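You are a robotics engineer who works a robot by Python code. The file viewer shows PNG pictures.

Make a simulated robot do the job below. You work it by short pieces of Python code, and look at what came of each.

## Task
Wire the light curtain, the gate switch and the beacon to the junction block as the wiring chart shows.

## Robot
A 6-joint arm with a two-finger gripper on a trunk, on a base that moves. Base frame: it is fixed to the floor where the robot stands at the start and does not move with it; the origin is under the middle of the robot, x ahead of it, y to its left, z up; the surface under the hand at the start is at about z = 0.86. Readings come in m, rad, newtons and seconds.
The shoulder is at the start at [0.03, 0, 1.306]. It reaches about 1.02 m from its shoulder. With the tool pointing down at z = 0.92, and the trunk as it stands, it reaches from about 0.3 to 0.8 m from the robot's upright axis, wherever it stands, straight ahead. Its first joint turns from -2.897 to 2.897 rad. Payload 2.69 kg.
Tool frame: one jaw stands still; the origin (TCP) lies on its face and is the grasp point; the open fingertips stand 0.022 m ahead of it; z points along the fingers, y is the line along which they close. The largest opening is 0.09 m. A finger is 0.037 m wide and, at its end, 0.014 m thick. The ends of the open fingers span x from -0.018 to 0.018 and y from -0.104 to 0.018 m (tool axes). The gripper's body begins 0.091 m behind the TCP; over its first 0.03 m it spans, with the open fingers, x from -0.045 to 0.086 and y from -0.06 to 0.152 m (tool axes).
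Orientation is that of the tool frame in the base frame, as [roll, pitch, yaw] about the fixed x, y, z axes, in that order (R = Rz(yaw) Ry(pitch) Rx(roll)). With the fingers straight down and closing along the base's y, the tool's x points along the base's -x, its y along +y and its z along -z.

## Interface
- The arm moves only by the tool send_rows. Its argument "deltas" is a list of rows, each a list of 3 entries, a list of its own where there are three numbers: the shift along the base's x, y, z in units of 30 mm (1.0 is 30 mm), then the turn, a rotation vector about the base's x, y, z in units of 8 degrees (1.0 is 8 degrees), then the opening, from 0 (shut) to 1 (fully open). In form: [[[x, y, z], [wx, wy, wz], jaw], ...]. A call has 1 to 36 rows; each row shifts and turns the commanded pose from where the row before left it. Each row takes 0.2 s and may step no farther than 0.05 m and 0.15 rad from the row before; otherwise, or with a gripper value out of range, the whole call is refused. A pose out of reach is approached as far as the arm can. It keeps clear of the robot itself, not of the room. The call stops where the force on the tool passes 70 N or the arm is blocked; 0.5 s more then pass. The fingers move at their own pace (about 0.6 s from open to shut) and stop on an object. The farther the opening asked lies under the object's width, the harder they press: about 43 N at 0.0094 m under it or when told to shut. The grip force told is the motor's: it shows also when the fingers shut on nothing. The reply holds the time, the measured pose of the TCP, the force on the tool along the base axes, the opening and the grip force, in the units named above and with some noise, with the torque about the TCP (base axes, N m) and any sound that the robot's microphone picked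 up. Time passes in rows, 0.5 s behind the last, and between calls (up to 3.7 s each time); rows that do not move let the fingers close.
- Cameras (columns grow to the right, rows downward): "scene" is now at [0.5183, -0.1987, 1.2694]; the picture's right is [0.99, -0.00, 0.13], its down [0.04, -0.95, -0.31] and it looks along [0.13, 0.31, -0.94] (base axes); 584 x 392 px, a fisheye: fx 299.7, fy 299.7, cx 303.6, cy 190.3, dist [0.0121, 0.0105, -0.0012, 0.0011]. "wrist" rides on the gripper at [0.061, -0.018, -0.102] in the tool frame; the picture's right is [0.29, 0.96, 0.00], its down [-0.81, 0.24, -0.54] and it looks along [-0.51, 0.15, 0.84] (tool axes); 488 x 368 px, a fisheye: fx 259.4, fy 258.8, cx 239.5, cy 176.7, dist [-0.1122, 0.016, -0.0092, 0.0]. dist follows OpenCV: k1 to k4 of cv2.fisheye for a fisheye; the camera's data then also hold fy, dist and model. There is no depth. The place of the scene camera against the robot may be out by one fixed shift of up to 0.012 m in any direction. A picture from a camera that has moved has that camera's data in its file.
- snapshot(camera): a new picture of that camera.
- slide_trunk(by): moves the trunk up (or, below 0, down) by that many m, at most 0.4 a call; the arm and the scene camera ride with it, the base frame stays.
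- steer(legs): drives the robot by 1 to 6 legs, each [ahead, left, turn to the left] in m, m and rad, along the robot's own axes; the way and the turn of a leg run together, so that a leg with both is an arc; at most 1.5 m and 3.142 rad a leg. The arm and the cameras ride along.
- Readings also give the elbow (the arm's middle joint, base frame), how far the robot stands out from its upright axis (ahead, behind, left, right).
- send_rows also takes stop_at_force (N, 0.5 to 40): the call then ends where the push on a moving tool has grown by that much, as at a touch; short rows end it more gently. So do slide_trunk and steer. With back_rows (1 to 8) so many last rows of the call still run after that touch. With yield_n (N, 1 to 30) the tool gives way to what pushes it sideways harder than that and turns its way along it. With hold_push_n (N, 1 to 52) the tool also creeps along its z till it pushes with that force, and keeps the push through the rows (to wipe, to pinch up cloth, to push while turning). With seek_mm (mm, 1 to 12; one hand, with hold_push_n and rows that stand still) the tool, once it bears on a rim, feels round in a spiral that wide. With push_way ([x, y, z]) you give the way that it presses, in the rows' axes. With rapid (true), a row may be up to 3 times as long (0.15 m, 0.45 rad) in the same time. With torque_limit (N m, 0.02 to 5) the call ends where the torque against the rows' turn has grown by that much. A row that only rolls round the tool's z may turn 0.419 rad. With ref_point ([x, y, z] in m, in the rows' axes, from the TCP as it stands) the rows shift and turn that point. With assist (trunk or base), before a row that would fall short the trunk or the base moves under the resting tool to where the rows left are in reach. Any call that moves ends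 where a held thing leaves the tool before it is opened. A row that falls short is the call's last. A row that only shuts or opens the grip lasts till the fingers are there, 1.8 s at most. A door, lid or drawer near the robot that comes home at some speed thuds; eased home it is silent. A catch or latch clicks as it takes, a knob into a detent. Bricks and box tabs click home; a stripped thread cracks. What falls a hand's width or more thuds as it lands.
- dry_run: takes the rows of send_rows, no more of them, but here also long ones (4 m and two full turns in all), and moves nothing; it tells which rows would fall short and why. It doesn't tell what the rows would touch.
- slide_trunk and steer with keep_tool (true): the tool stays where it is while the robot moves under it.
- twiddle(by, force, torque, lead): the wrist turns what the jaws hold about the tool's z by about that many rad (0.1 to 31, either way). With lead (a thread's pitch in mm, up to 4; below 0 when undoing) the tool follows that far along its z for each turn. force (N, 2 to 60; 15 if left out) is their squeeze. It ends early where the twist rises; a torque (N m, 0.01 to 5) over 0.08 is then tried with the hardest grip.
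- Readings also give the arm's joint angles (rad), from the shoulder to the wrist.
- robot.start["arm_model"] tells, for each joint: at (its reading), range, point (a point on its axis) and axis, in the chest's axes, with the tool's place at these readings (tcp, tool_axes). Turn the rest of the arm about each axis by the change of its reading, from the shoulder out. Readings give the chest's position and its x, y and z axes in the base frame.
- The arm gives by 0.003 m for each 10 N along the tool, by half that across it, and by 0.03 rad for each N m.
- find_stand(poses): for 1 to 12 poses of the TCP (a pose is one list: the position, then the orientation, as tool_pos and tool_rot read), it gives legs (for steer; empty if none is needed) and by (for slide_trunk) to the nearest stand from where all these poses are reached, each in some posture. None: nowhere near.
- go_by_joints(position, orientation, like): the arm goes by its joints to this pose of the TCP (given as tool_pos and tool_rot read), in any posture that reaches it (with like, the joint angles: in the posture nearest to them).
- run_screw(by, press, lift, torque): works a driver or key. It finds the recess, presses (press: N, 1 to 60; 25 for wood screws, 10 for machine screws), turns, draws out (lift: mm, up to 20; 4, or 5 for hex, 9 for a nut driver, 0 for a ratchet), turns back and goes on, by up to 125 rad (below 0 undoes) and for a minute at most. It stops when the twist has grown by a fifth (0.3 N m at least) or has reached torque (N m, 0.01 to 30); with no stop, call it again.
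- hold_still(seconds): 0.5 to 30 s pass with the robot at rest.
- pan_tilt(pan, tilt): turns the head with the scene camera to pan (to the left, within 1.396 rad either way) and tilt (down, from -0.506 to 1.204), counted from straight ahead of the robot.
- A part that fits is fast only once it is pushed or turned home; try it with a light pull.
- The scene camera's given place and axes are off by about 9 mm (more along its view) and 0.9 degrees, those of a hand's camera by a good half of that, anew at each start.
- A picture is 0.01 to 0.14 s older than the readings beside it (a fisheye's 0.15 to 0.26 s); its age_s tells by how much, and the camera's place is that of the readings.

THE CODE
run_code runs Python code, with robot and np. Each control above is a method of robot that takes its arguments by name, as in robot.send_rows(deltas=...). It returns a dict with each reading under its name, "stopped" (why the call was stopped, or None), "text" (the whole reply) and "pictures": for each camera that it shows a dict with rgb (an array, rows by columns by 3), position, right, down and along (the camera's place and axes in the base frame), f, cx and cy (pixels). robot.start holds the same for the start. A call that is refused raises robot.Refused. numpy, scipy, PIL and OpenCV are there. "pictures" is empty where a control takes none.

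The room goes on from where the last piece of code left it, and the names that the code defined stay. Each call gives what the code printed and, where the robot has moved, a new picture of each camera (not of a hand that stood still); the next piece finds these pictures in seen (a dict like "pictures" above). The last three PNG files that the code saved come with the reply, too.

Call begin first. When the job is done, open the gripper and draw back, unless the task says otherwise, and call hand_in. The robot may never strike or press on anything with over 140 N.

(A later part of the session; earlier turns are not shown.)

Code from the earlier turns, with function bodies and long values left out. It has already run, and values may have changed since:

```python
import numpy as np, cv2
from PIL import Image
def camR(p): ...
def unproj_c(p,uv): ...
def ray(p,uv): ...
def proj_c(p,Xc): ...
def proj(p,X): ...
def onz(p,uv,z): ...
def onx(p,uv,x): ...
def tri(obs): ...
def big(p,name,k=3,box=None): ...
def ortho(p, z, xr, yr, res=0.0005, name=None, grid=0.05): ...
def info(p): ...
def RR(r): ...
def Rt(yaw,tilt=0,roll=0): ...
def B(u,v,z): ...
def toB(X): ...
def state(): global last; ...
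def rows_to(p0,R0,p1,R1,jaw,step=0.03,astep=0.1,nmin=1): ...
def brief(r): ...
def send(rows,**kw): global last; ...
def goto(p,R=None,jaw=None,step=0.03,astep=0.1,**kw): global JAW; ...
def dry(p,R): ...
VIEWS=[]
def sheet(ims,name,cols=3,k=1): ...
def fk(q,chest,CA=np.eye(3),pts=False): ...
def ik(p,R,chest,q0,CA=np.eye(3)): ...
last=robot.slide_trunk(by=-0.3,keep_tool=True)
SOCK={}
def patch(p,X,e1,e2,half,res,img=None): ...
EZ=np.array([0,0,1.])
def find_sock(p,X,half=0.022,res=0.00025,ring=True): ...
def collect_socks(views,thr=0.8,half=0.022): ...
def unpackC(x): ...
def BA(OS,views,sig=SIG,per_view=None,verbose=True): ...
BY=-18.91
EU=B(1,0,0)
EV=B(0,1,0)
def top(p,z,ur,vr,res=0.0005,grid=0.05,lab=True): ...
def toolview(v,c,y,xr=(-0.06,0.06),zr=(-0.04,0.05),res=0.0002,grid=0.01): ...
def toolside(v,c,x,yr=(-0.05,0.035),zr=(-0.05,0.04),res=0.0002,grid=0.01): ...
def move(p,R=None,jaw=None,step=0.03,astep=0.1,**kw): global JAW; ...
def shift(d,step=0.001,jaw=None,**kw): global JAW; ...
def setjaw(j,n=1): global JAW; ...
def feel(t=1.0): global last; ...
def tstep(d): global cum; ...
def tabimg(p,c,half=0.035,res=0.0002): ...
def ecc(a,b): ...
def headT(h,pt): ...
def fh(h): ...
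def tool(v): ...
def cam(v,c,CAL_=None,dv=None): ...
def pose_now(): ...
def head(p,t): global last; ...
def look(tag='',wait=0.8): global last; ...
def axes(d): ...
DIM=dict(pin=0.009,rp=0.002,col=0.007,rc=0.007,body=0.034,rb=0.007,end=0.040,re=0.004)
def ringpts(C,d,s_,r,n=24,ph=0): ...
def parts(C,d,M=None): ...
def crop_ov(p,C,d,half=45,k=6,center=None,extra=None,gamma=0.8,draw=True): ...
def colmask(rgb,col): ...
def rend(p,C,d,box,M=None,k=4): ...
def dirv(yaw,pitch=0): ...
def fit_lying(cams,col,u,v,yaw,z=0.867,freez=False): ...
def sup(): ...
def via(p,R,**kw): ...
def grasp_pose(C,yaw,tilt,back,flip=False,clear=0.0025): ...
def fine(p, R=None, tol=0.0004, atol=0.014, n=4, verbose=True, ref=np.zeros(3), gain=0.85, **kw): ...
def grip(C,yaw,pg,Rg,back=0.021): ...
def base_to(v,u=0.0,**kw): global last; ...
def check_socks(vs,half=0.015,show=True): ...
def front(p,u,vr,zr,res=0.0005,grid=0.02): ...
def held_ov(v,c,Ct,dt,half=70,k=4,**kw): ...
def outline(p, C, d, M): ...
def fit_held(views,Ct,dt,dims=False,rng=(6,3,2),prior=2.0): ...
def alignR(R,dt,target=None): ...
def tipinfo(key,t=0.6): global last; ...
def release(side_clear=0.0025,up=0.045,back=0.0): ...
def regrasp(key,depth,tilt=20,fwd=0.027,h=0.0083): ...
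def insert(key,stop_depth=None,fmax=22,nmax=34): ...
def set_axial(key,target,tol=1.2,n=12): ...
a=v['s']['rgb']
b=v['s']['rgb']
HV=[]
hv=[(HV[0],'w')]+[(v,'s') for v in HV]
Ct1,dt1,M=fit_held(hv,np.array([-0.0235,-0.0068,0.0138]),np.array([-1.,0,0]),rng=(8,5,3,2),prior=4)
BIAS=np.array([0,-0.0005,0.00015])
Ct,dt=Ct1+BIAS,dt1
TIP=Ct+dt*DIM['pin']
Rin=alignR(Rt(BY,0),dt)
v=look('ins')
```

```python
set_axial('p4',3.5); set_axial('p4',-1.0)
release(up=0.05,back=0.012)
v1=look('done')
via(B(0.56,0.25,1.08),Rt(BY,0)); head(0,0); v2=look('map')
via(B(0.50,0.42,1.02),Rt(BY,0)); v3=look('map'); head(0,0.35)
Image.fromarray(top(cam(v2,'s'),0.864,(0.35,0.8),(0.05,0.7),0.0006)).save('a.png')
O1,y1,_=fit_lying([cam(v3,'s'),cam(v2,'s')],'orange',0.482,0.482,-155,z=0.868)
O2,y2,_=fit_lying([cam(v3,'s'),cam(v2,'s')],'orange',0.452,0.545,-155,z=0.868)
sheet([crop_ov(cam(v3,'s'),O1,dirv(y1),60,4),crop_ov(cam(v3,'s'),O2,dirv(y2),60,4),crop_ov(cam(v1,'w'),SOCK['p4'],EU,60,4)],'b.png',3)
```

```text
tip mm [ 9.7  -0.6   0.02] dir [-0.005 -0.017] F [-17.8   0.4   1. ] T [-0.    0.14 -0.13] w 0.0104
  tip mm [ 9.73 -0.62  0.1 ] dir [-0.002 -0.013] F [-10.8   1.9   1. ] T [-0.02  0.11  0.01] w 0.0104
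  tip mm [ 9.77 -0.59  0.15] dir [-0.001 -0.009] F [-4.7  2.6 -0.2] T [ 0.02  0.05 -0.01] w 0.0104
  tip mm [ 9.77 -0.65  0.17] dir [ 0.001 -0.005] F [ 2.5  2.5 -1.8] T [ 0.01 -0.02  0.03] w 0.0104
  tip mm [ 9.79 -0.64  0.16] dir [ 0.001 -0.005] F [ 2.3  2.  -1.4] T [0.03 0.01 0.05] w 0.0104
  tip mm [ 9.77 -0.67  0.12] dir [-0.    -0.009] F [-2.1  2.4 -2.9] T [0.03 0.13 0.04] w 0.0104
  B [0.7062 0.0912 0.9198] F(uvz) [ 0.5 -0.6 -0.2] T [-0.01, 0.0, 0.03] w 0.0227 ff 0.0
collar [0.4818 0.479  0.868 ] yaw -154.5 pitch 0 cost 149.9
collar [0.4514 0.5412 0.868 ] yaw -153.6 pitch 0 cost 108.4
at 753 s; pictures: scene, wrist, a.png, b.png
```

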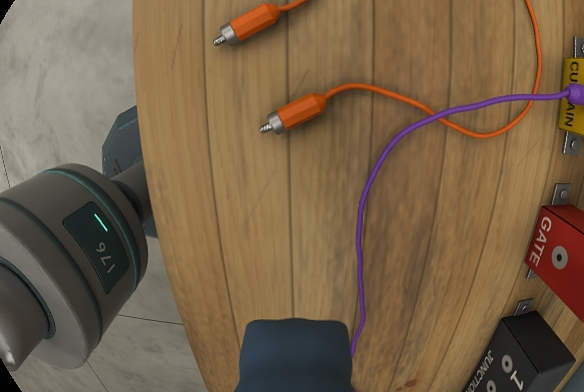

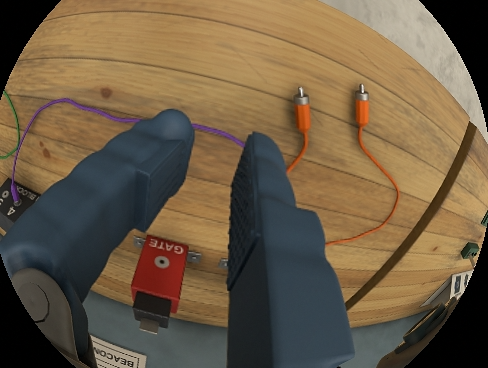

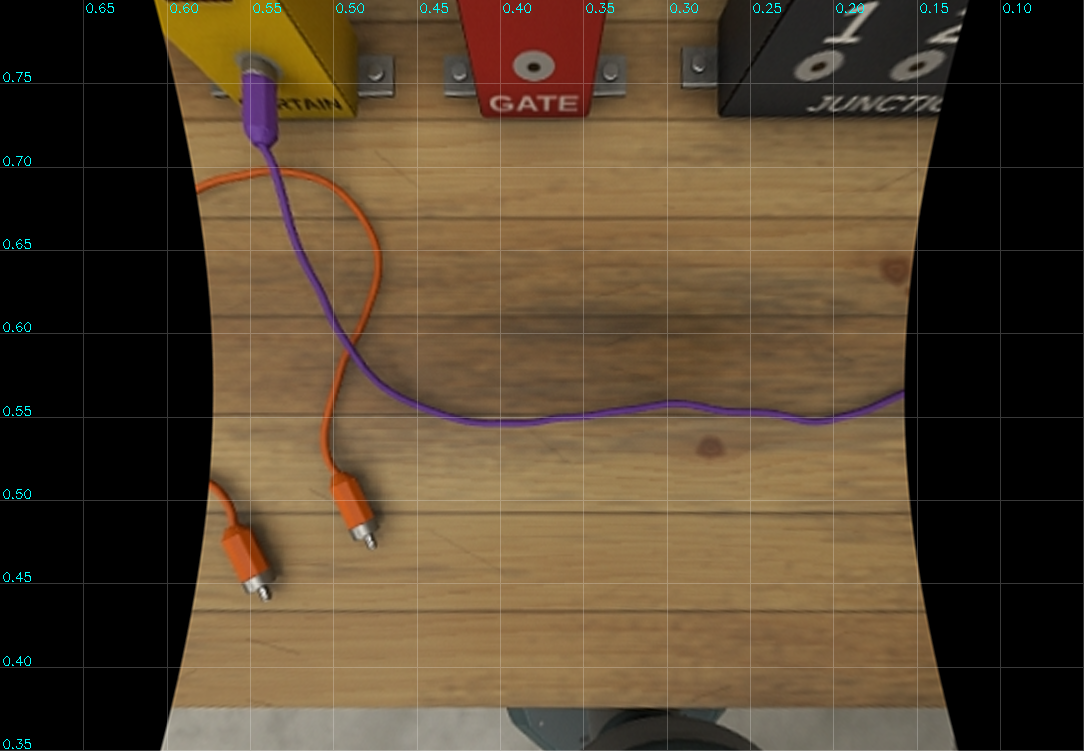

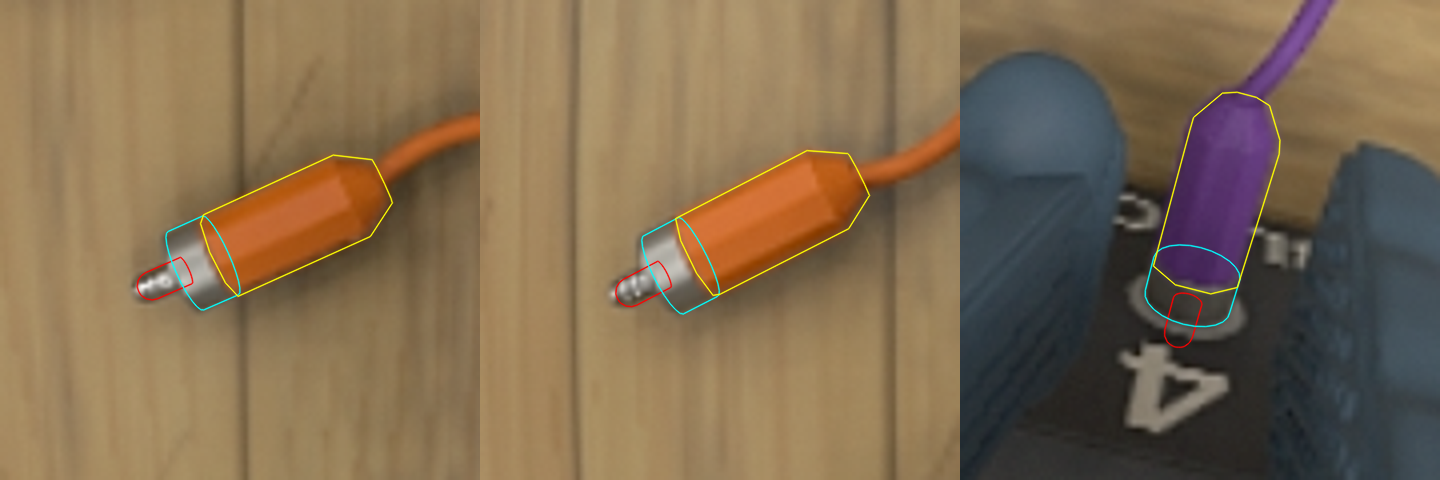

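```python
base_to(0.07,keep_tool=True)
def pre_grasp(C,yaw,col,flip,extra_cams=(),back=0.0225):
    pg,Rg=grasp_pose(C,yaw,0,back,flip=flip)
    via(pg+[0,0,0.06],Rg,jaw=0.28); fine(pg+[0,0,0.022],Rg,atol=0.01,n=3)
    v=look('pre'); print(v['q'])
    C,yaw,_=fit_lying(list(extra_cams)+[cam(v,'w')],col,*toB(C)[:2],yaw,z=0.868)
    sheet([crop_ov(cam(v,c),C,dirv(yaw),70,4) for c in 'sw'],'a.png',2)
    return C,yaw
O1,y1=pre_grasp(O1,y1,'orange',True,[cam(v3,'s')])
```

```text
None [0.0205, 0.0736, 0.007] t=756.1 pos=[0.6097, 0.237, 1.0202] rot=[-3.136, 0.001, 2.808] F=[0.4, -0.2, 0.7] T=[-0.01, 0.0, -0.01] w=0.0227 ff=0.0 stop=None
fine 3 err mm [ 0.3   0.45 -0.18] mrad [ 1.9  0.6 -3.8]
[-0.384, 0.668, 0.0, 1.438, -0.002, 1.031, 0.274]
collar [0.4818 0.4787 0.868 ] yaw -154.2 pitch 0 cost 195.0
at 764 s; pictures: scene, wrist, a.png
```

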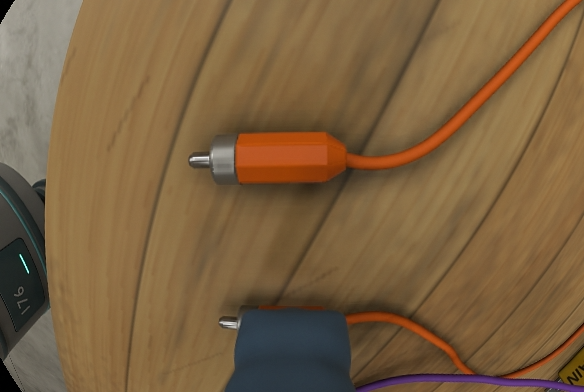

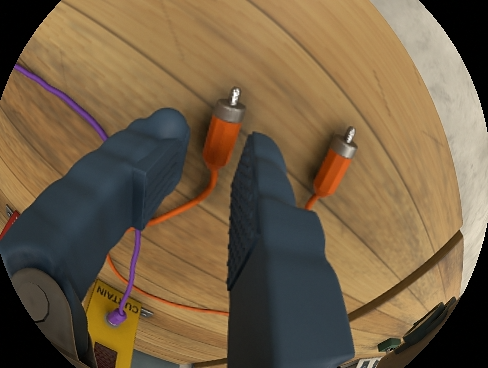

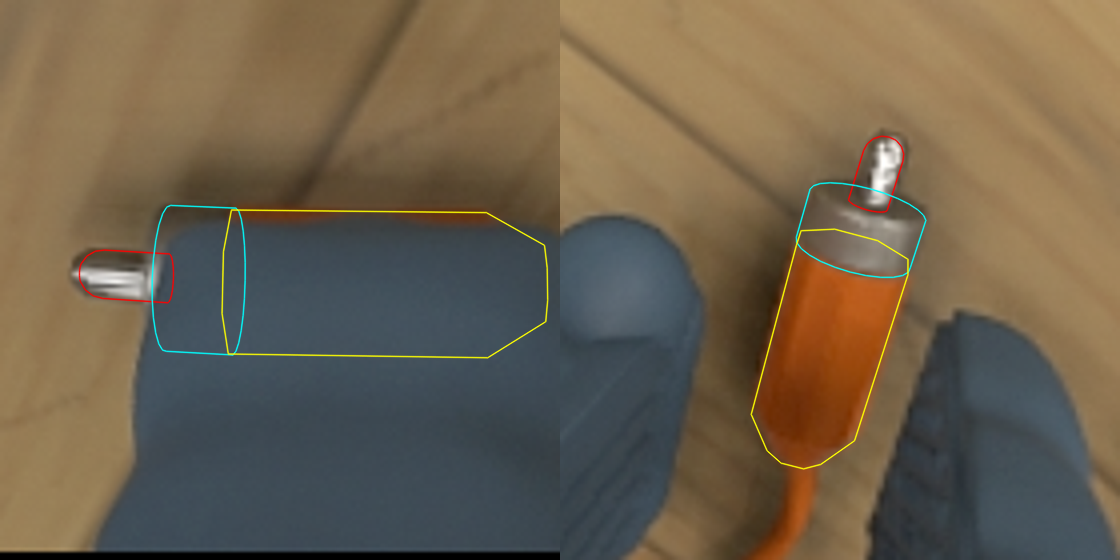

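```python
pg,Rg=grasp_pose(O1,y1,0,0.022,flip=True)
Ct,dt=grip(O1,y1,pg,Rg)
shift([0,0,0.004],0.001); feel()
if last['grip_width']>0.010:
    shift([0,0,0.018],0.004); feel(0.5)
    via(B(0.44,0.39,0.905),Rt(BY+50,0),step=0.008,astep=0.05,stop_at_force=6); feel(0.5)
    via(B(0.44,0.24,0.92),Rt(BY+85,0),step=0.008,astep=0.05,stop_at_force=6); feel(0.5)
    v=look('carry'); big(v['w'],'a.png',2.4)
```

```text
fine 2 err mm [-0.26  0.14  0.02] mrad [2.  0.5 2.5]
STOPPED: stopped in row 10: the force on the tool changed by as much as was asked; the commanded pose now lies on the row's line, as far along as the tool got
  B [0.4979 0.4969 0.8821] F(uvz) [-0.1 -0.   1.5] T [0.0, 0.02, 0.01] w 0.0251 ff 0.1
  B [0.4984 0.4965 0.8822] F(uvz) [-0.1  0.5 -0.4] T [0.0, -0.02, -0.01] w 0.0251 ff 0.0
collar in tool [ 0.0226 -0.0088  0.0142] dir [ 1.     -0.0025  0.0005]
  B [0.4985 0.4965 0.8822] F(uvz) [-0.8  0.4  0.3] T [0.03, 0.01, 0.04] w 0.0171 ff 0.1
  B [0.4986 0.4962 0.8821] F(uvz) [-0.7  0.4  1.9] T [0.04, -0.02, -0.03] w 0.0126 ff 5.5
  B [0.4986 0.4962 0.8821] F(uvz) [-1.3  0.5  1.8] T [-0.01, -0.03, 0.02] w 0.0113 ff 36.6
  B [0.4993 0.4958 0.8863] F(uvz) [-0.4 -0.9  0.5] T [0.0, 0.01, 0.01] w 0.0113 ff 37.0
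  B [0.4985 0.4957 0.904 ] F(uvz) [-0.2 -0.3  0. ] T [0.01, 0.0, -0.04] w 0.0113 ff 36.3
  B [0.4401 0.3893 0.9069] F(uvz) [0.3 0.2 0.6] T [0.03, -0.02, 0.02] w 0.0113 ff 36.7
  B [0.4412 0.2419 0.9205] F(uvz) [ 1.2 -0.2 -0.1] T [0.02, -0.01, 0.0] w 0.0113 ff 36.9
at 794 s; pictures: scene, wrist, a.png
```

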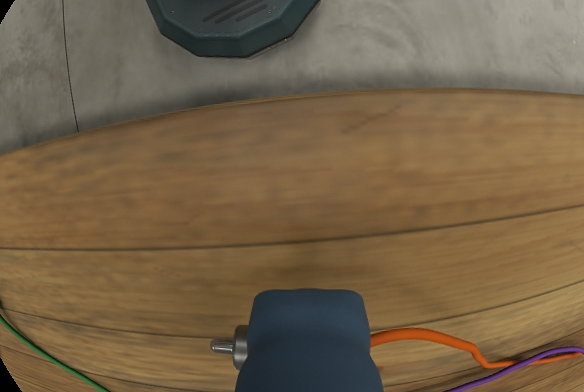

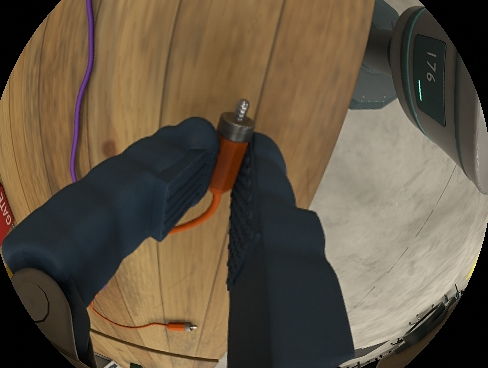

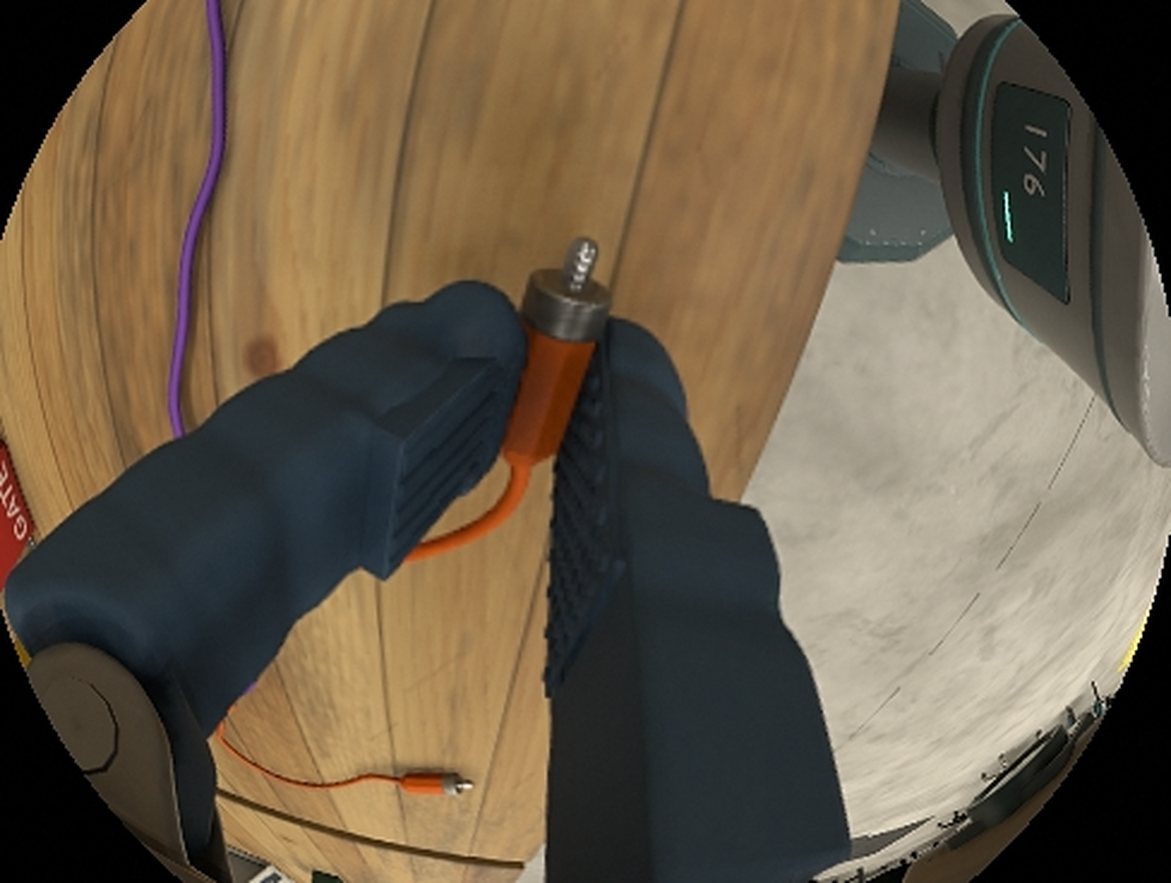

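```python
def measure_held(flip,C0):
    sg=1 if flip else -1; HV=[]
    for pt in((0,0.35),(0.3*sg,0.45),(0.15*sg,0.5)):
        head(*pt); HV.append(look('held'))
    head(0,0.35); hv=[(HV[0],'w')]+[(v,'s') for v in HV]
    c,d,M=fit_held(hv,np.array([C0[0],-0.0066,0.0138]),np.array([1.*sg,0,0]),rng=(8,5,3,2),prior=4)
    sheet([held_ov(v,c_,c,d,50,4) for v,c_ in hv],'h.png',4); return c,d
Ct1,dt1=measure_held(True,Ct)
via(B(0.45,0.23,0.98),Rt(BY+130,0),step=0.01,astep=0.06)
head(-1.1,0.3); v=look('carry'); big(v['s'],'a.png',2.2); head(0,0.35)
```

```text
n [34, 29, 41, 39] rms 0.45 collar [23.63 -6.2  13.55] dir [ 1.     0.007 -0.007] tip [33.27 -6.13 13.48] {'rp': np.float64(2.62), 'rc': np.float64(7.83), 'pin': np.float64(9.64)}
at 808 s; pictures: scene, wrist, h.png, a.png
```

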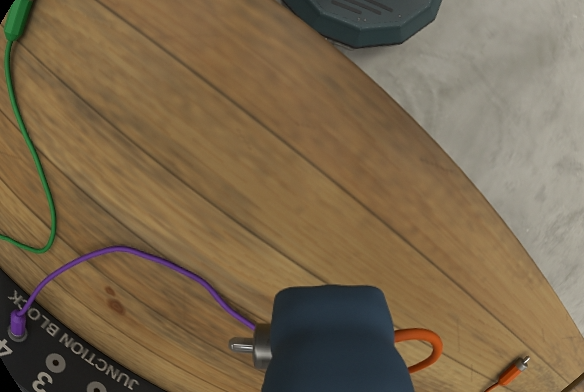

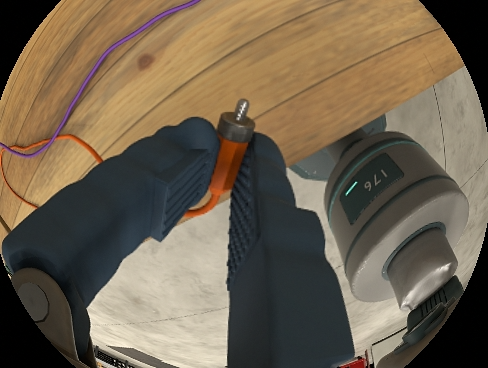

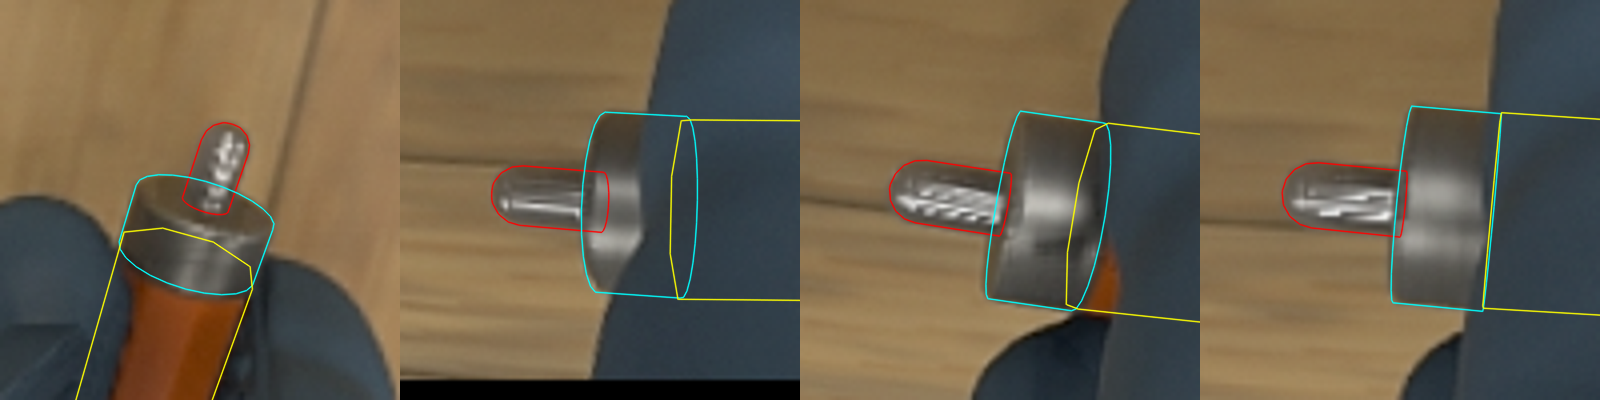

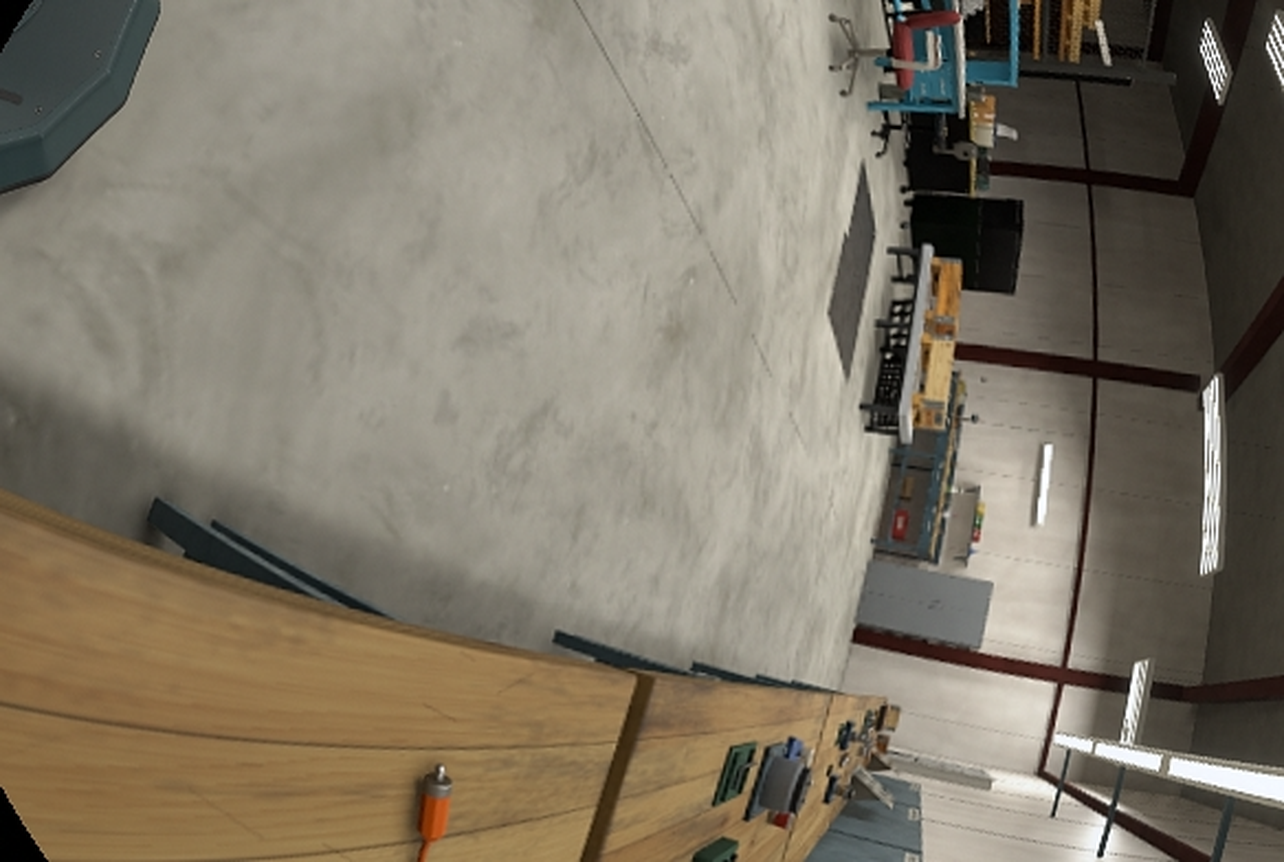

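```python
via(B(0.45,0.25,1.06),Rt(BY+150,0),step=0.01,astep=0.06)
v=look('carry'); big(v['w'],'a.png',2.4)
Image.fromarray(top(cam(v,'w'),0.864,(0.35,0.8),(0.05,0.75),0.0008)).save('b.png')
```

```text
at 811 s; pictures: scene, wrist, a.png, b.png
```

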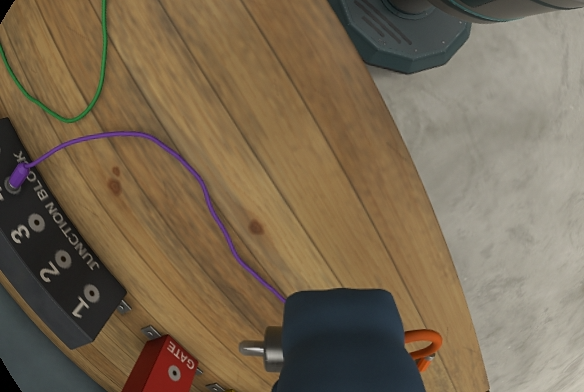

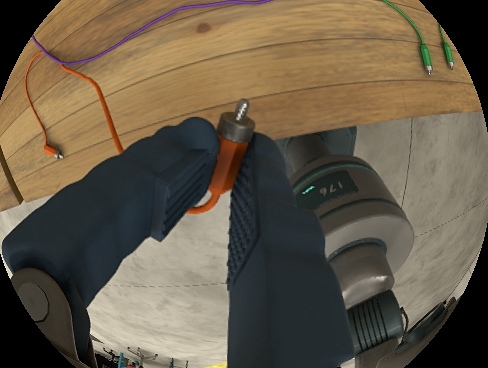

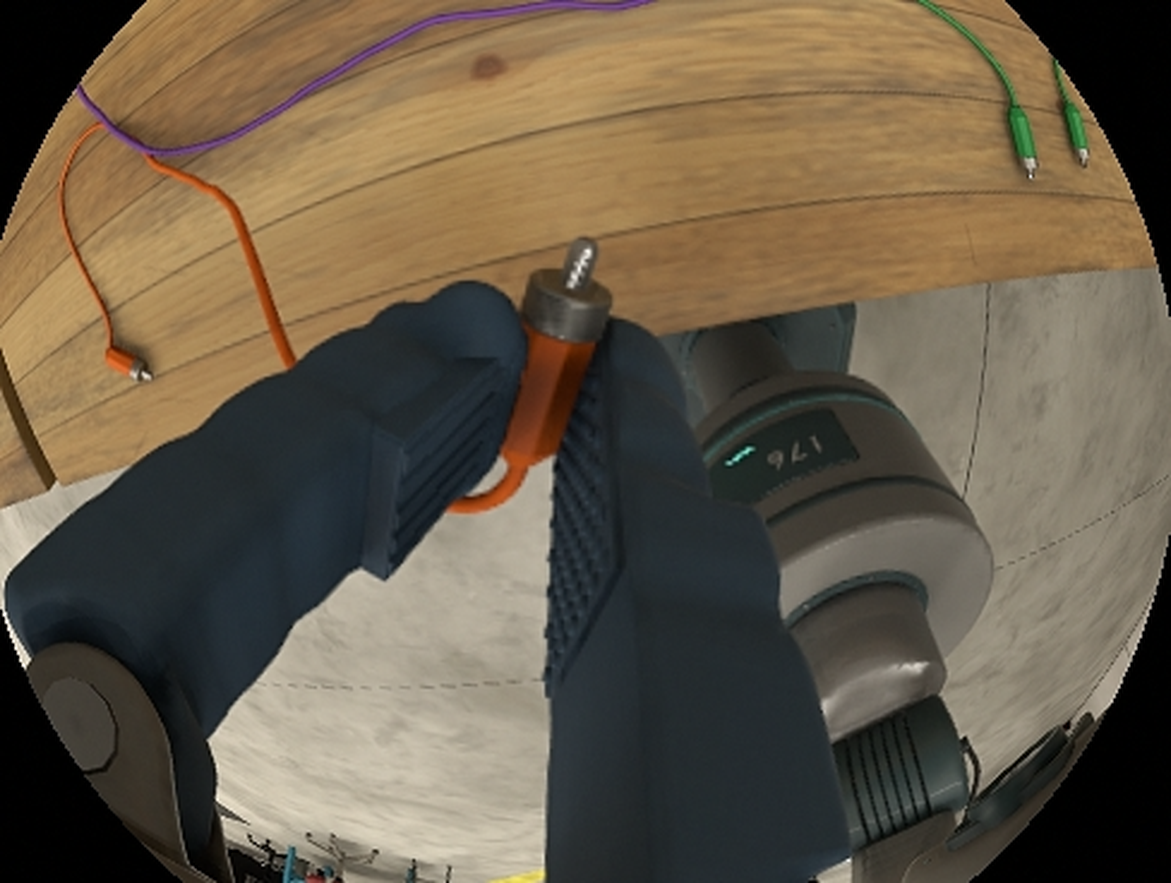

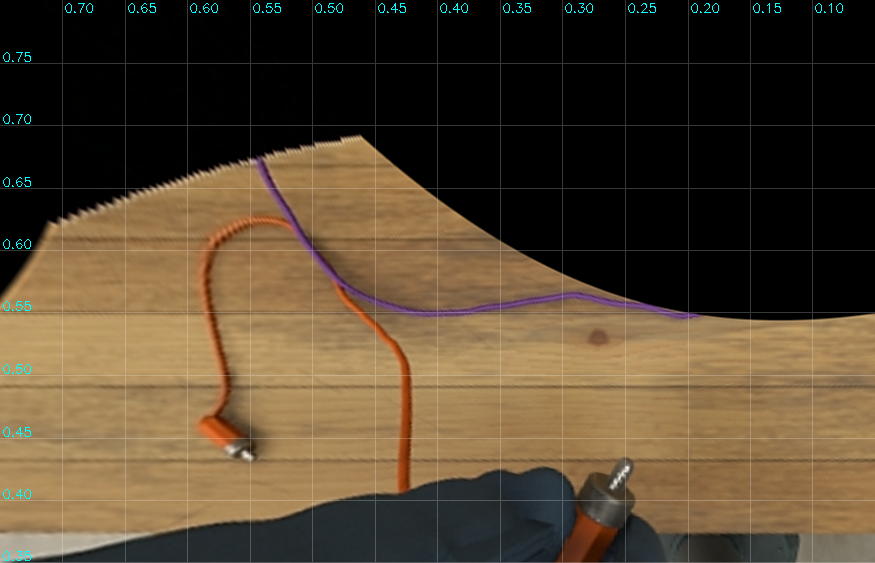

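```python
via(B(0.45,0.18,1.06),Rt(BY+150,0),step=0.01,astep=0.06)
v=look('carry'); a=top(cam(v,'w'),0.864,(0.35,0.8),(0.05,0.75),0.001)
via(B(0.60,0.22,1.02),Rt(BY+178,0),step=0.01,astep=0.06)
via(B(0.66,0.228,0.93),Rt(BY+179.9,0),step=0.01,astep=0.06); print(last['joint angles'])
Ct1,dt1=measure_held(True,Ct)
v=VIEWS[-3]; sheet([a,top(cam(v,'w'),0.864,(0.35,0.8),(0.05,0.75),0.001)],'a.png',2)
```

```text
[0.115, 0.703, 0.0, 1.3, 0.007, 1.134, -2.913]
n [34, 39, 38, 39] rms 0.48 collar [24.   -6.06 13.52] dir [ 1.     0.003 -0.007] tip [33.64 -6.03 13.45] {'rp': np.float64(2.62), 'rc': np.float64(7.83), 'pin': np.float64(9.64)}
at 827 s; pictures: scene, wrist, h.png, a.png
```

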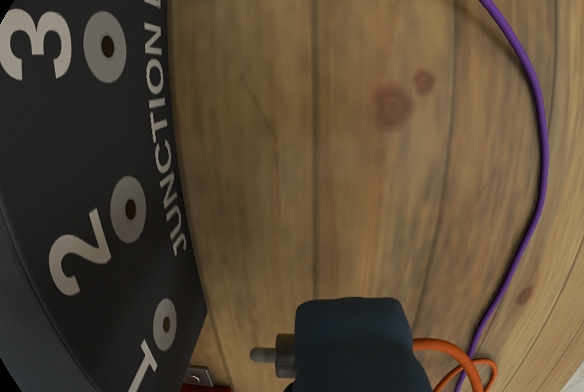

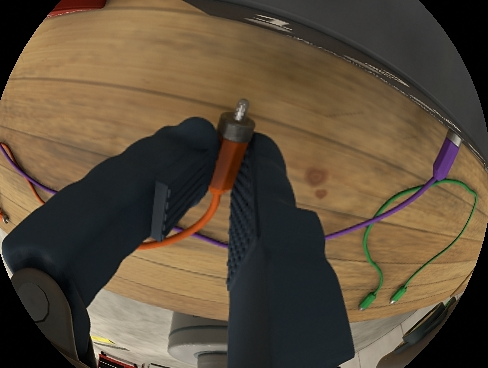

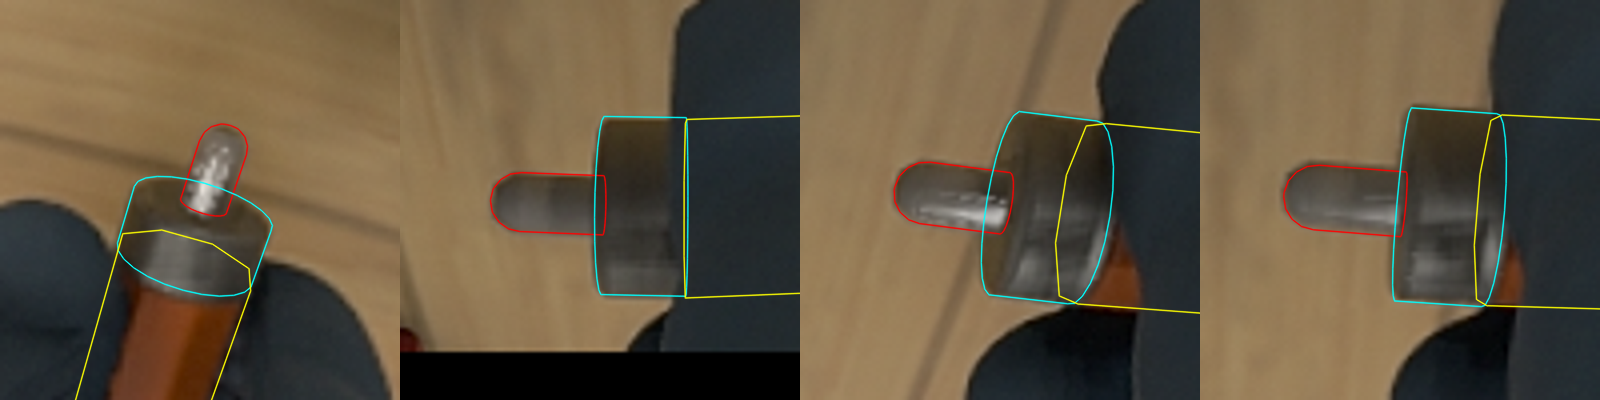

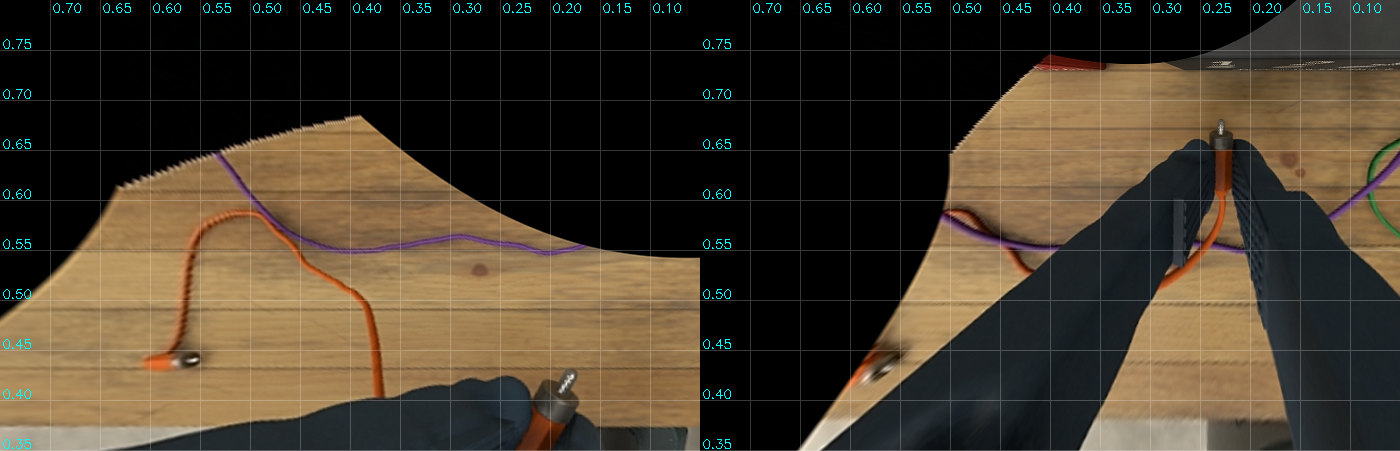

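```python
Ct,dt=Ct1+np.array([0,-0.0006,0.0002]),dt1; TIP=Ct+dt*DIM['pin']
Rin=alignR(Rt(BY+180,0),dt)
via(SOCK['p1']-EU*0.018-Rin@TIP,Rin,step=0.008,stop_at_force=5)
fine(SOCK['p1']-0.008*EU,Rin,ref=TIP,atol=0.01,stop_at_force=4,n=3)
e,F=insert('p1',stop_depth=0.0056,fmax=17)
if e[0]>0.005: e,F=set_axial('p1',-0.5)
DEP=e[0]
```

```text
fine 3 err mm [-0.34 -0.55  0.16] mrad [ 4.1  0.9 -5.2]
fine 4 err mm [ 0.61 -0.3  -0.64] mrad [0. 0. 0.]
  tip mm [-2.81  0.3   0.64] dir [0.005 0.001] F [-0.2  1.1 -1.3] T [-0.03 -0.04 -0.03] w 0.0113
  tip mm [-2.3  -0.89 -0.26] dir [0.005 0.001] F [-0.3 -0.1 -0.5] T [ 0.03  0.   -0.01] w 0.0113
  tip mm [-0.92  0.   -0.26] dir [0.005 0.001] F [ 0.3 -0.3 -0.7] T [-0.01  0.02  0.01] w 0.0113
  tip mm [-0.2  -0.9   0.34] dir [0.005 0.001] F [ 0.6  0.1 -0.6] T [-0.03  0.02 -0.01] w 0.0113
  tip mm [ 0.81 -0.1   0.37] dir [ 0.003 -0.001] F [-0.9 -2.9 -1.4] T [-0.01  0.05 -0.07] w 0.0108
  tip mm [ 0.82 -0.1   0.37] dir [ 0.003 -0.001] F [-0.9 -3.2 -1.5] T [-0.07  0.06 -0.07] w 0.0108
  tip mm [ 1.5  -0.11  0.41] dir [ 0.005 -0.002] F [-2.2 -0.7 -2. ] T [-0.03  0.04  0.02] w 0.0108
  tip mm [ 2.1  -0.18  0.4 ] dir [ 0.005 -0.002] F [-3.1 -0.5 -2.5] T [-0.04  0.09  0.  ] w 0.0108
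  tip mm [ 2.47 -0.15  0.37] dir [ 0.006 -0.003] F [-3.5 -1.2 -1.7] T [-0.03  0.11  0.03] w 0.0108
  tip mm [ 2.76 -0.14  0.36] dir [ 0.006 -0.003] F [-3.9 -0.4 -2.1] T [-0.05  0.14  0.06] w 0.0108
  tip mm [ 3.77 -0.12  0.32] dir [ 0.006 -0.002] F [-5.6 -0.7 -0.9] T [-0.04  0.11  0.02] w 0.0108
  tip mm [ 4.13 -0.18  0.37] dir [ 0.006 -0.003] F [-6.9 -0.9  0. ] T [-0.03  0.12  0.03] w 0.0108
  tip mm [ 4.28 -0.12  0.35] dir [ 0.006 -0.004] F [-8.4 -0.4  0.6] T [-0.03  0.13 -0.01] w 0.0108
  tip mm [ 4.28 -0.12  0.35] dir [ 0.006 -0.004] F [-6.9 -1.2  0.8] T [-0.04  0.09  0.02] w 0.0108
  tip mm [ 4.9  -0.09  0.39] dir [ 0.006 -0.005] F [-8.8 -0.9  0.5] T [-0.01  0.1   0.04] w 0.0108
  tip mm [ 4.9  -0.09  0.39] dir [ 0.006 -0.005] F [-9.3 -1.4  0.3] T [-0.    0.13  0.05] w 0.0108
  tip mm [ 5.29 -0.19  0.32] dir [ 0.008 -0.006] F [-10.    0.5   0.6] T [0.04 0.1  0.11] w 0.0108
  tip mm [ 7.19 -0.2   0.39] dir [ 0.008 -0.007] F [-7.4  1.  -1.6] T [-0.    0.19  0.06] w 0.0108
  tip mm [ 7.19 -0.2   0.39] dir [ 0.008 -0.007] F [-7.6  0.9 -1.1] T [-0.02  0.17  0.07] w 0.0108
  tip mm [ 7.22 -0.11  0.4 ] dir [ 0.008 -0.004] F [-4.4  2.2 -1.2] T [0.01 0.11 0.08] w 0.0108
  tip mm [ 7.28 -0.19  0.42] dir [0.007 0.001] F [-2.1  1.5 -0.6] T [0.02 0.03 0.06] w 0.0108
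  tip mm [ 7.23 -0.12  0.36] dir [0.006 0.001] F [-1.5 -0.2  1.3] T [-0.02  0.03  0.04] w 0.0108
at 867 s; pictures: scene, wrist
```

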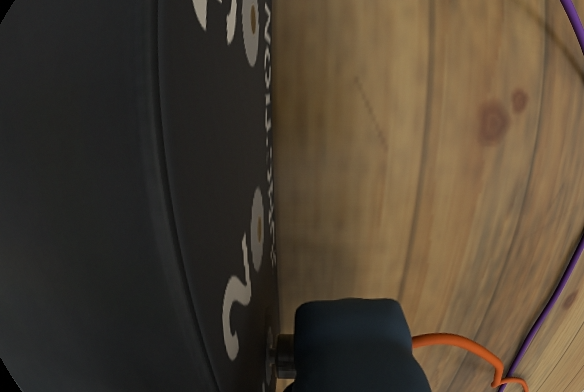

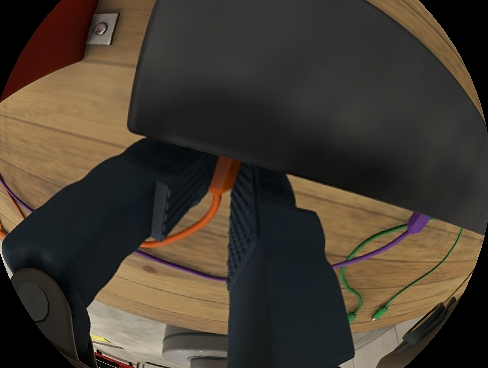

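```python
release(up=0.06,back=0.008)
via(B(0.58,0.22,1.03),Rin)
via(B(0.55,0.22,1.04),Rt(BY+90,0)); via(B(0.58,0.20,1.02),Rt(BY,20))
v2=look('fix')
Cf=SOCK['p1']+EU*(DEP-DIM['pin'])
a=crop_ov(cam(v2,'s'),Cf,EU,60,4)
via(B(0.66,0.24,0.97),Rt(BY,20))
Ct,dt=regrasp('p1',DEP); print(Ct,dt)
v=look('regrip'); sheet([a]+[held_ov(v,c,Ct,dt,60,4,gamma=0.6) for c in 'ws'],'a.png',3)
Image.fromarray(top(cam(v2,'w'),0.864,(0.35,0.8),(0.05,0.75),0.0008)).save('b.png')
```

```text
B [0.7038 0.2267 0.919 ] F(uvz) [ 1.6  0.6 -0.3] T [-0.02, 0.04, -0.03] w 0.0232 ff 0.0
fine 3 err mm [-0.48  0.65  0.31] mrad [ 6.2  1.9 -1.4]
fine 3 err mm [ 0.51 -0.43  0.01] mrad [0. 0. 0.]
  B [0.7006 0.2449 0.9134] F(uvz) [-0.1 -0.3  0.8] T [0.01, -0.03, -0.01] w 0.0249 ff 0.0
fine 2 err mm [ 0.46  0.22 -0.19] mrad [0. 0. 0.]
  B [0.7007 0.2416 0.9136] F(uvz) [ 0.8  0.8 -0.2] T [0.03, 0.01, -0.03] w 0.0249 ff 0.1
  B [0.7007 0.2417 0.9143] F(uvz) [-0.4  0.2 -0.2] T [-0.01, 0.0, 0.0] w 0.017 ff 0.0
  B [0.7008 0.2417 0.9137] F(uvz) [-0.6 -0.2 -0.2] T [0.02, 0.02, 0.02] w 0.0138 ff 11.5
  B [0.701  0.2417 0.9139] F(uvz) [-3.1 -1.2 -0.1] T [0.05, 0.13, -0.04] w 0.0139 ff 39.6
[-0.0226 -0.0074  0.0174] [-0.9425 -0.0002  0.3343]
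at 905 s; pictures: scene, wrist, a.png, b.png
```

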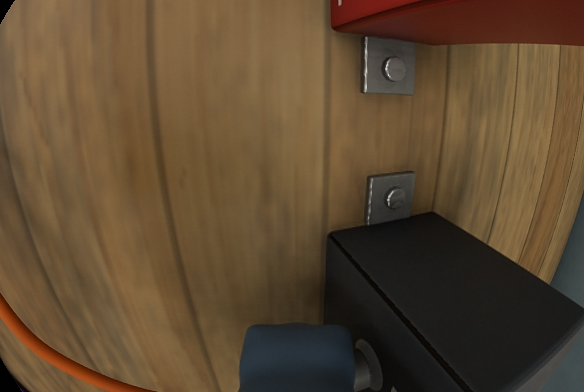

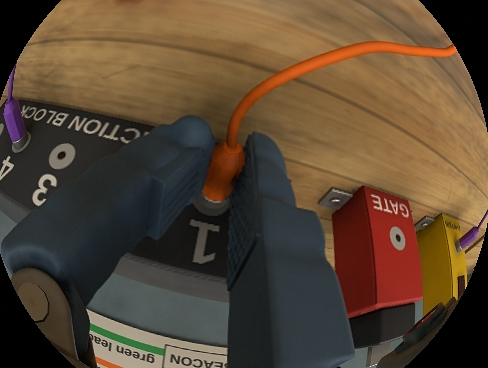

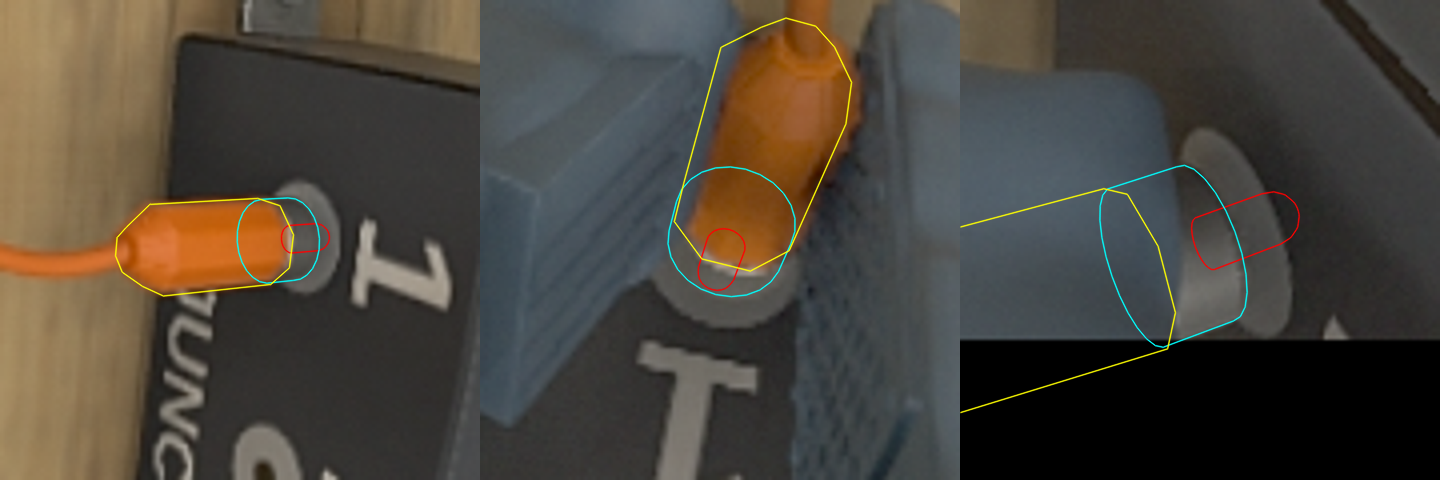

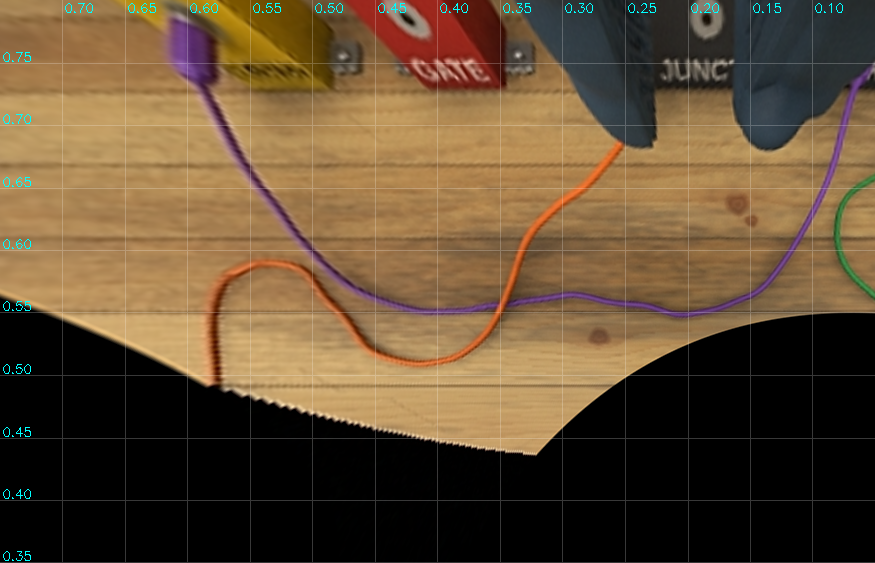

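```python
def pullout(key):
    e,F=tipinfo(key)
    for i in range(20):
        r=shift(-EU*0.001+EV*np.clip(0.00005*F[1],-2e-4,2e-4)+EZ*np.clip(0.00006*F[2],-2e-4,2e-4),0.0005); e,F=tipinfo(key,0.5)
        if r['stopped'] or np.linalg.norm(F)>20 or e[0]<-0.002: break
    return e,F
TIP=Ct+dt*DIM['pin']; e,F=pullout('p1')
if e[0]<-0.001:
    Rin=alignR(Rt(BY,20),dt); shift(-EU*0.02,0.005)
    via(SOCK['gate']-EU*0.03-EV*0.07+EZ*0.05-Rin@TIP,Rin,step=0.01)
    via(SOCK['gate']-EU*0.022-Rin@TIP,Rin,step=0.008,stop_at_force=5)
    fine(SOCK['gate']-0.010*EU,Rin,ref=TIP,atol=0.01,stop_at_force=4,n=3)
    v=look('pre'); print(v['q'])
    sheet([held_ov(v,c,Ct,dt,60,5,gamma=0.7,extra=[ringpts(SOCK['gate'],EU,0,r_,25) for r_ in(0.0028,0.0105)]) for c in 'ws'],'a.png',2)
```

```text
tip mm [ 7.24 -0.02  0.14] dir [-0.  0.] F [-3.9 -1.1  0.8] T [ 0.01  0.14 -0.05] w 0.0139
  tip mm [7.18 0.04 0.1 ] dir [0.001 0.003] F [-0.6 -0.2  0. ] T [ 0.01  0.06 -0.03] w 0.0139
  tip mm [7.16 0.04 0.17] dir [0.002 0.005] F [ 3.4 -0.2  0.5] T [0.02 0.04 0.03] w 0.0139
  tip mm [ 7.18 -0.01  0.17] dir [0.001 0.007] F [ 4.8 -3.  -0.2] T [-0.01  0.06 -0.01] w 0.0139
  tip mm [ 7.2  -0.03  0.23] dir [0.005 0.01 ] F [ 8.9 -0.4 -0.1] T [0.02 0.04 0.06] w 0.0139
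  tip mm [ 6.54 -0.03  0.35] dir [0.006 0.011] F [ 8.9 -0.  -0.1] T [-0.03  0.01  0.07] w 0.0139
  tip mm [ 5.91 -0.03  0.45] dir [0.006 0.011] F [9.  0.2 0. ] T [0.04 0.03 0.06] w 0.0139
  tip mm [3.1  0.05 0.5 ] dir [0.002 0.007] F [ 2.7 -2.   0.3] T [ 0.01  0.03 -0.05] w 0.0139
  tip mm [ 0.18 -0.04  0.6 ] dir [0.003 0.005] F [ 0.5 -0.6 -0.7] T [ 0.01  0.06 -0.02] w 0.0139
  tip mm [-0.49  0.11  0.62] dir [0.004 0.007] F [ 0.6 -0.1 -0.7] T [ 0.03  0.   -0.03] w 0.0139
  tip mm [-1.5   0.29  0.82] dir [0.004 0.007] F [ 0.2 -0.9 -1.1] T [ 0.    0.02 -0.01] w 0.0139
  tip mm [-2.39  0.41  0.32] dir [0.004 0.007] F [-0.3  0.8 -0.3] T [0.02 0.01 0.03] w 0.0139
fine 2 err mm [-0.09  0.2  -0.26] mrad [0.4 0.9 1.5]
[-0.147, 0.733, 0.0, 1.328, -0.223, 0.784, 0.62]
at 932 s; pictures: scene, wrist, a.png
```

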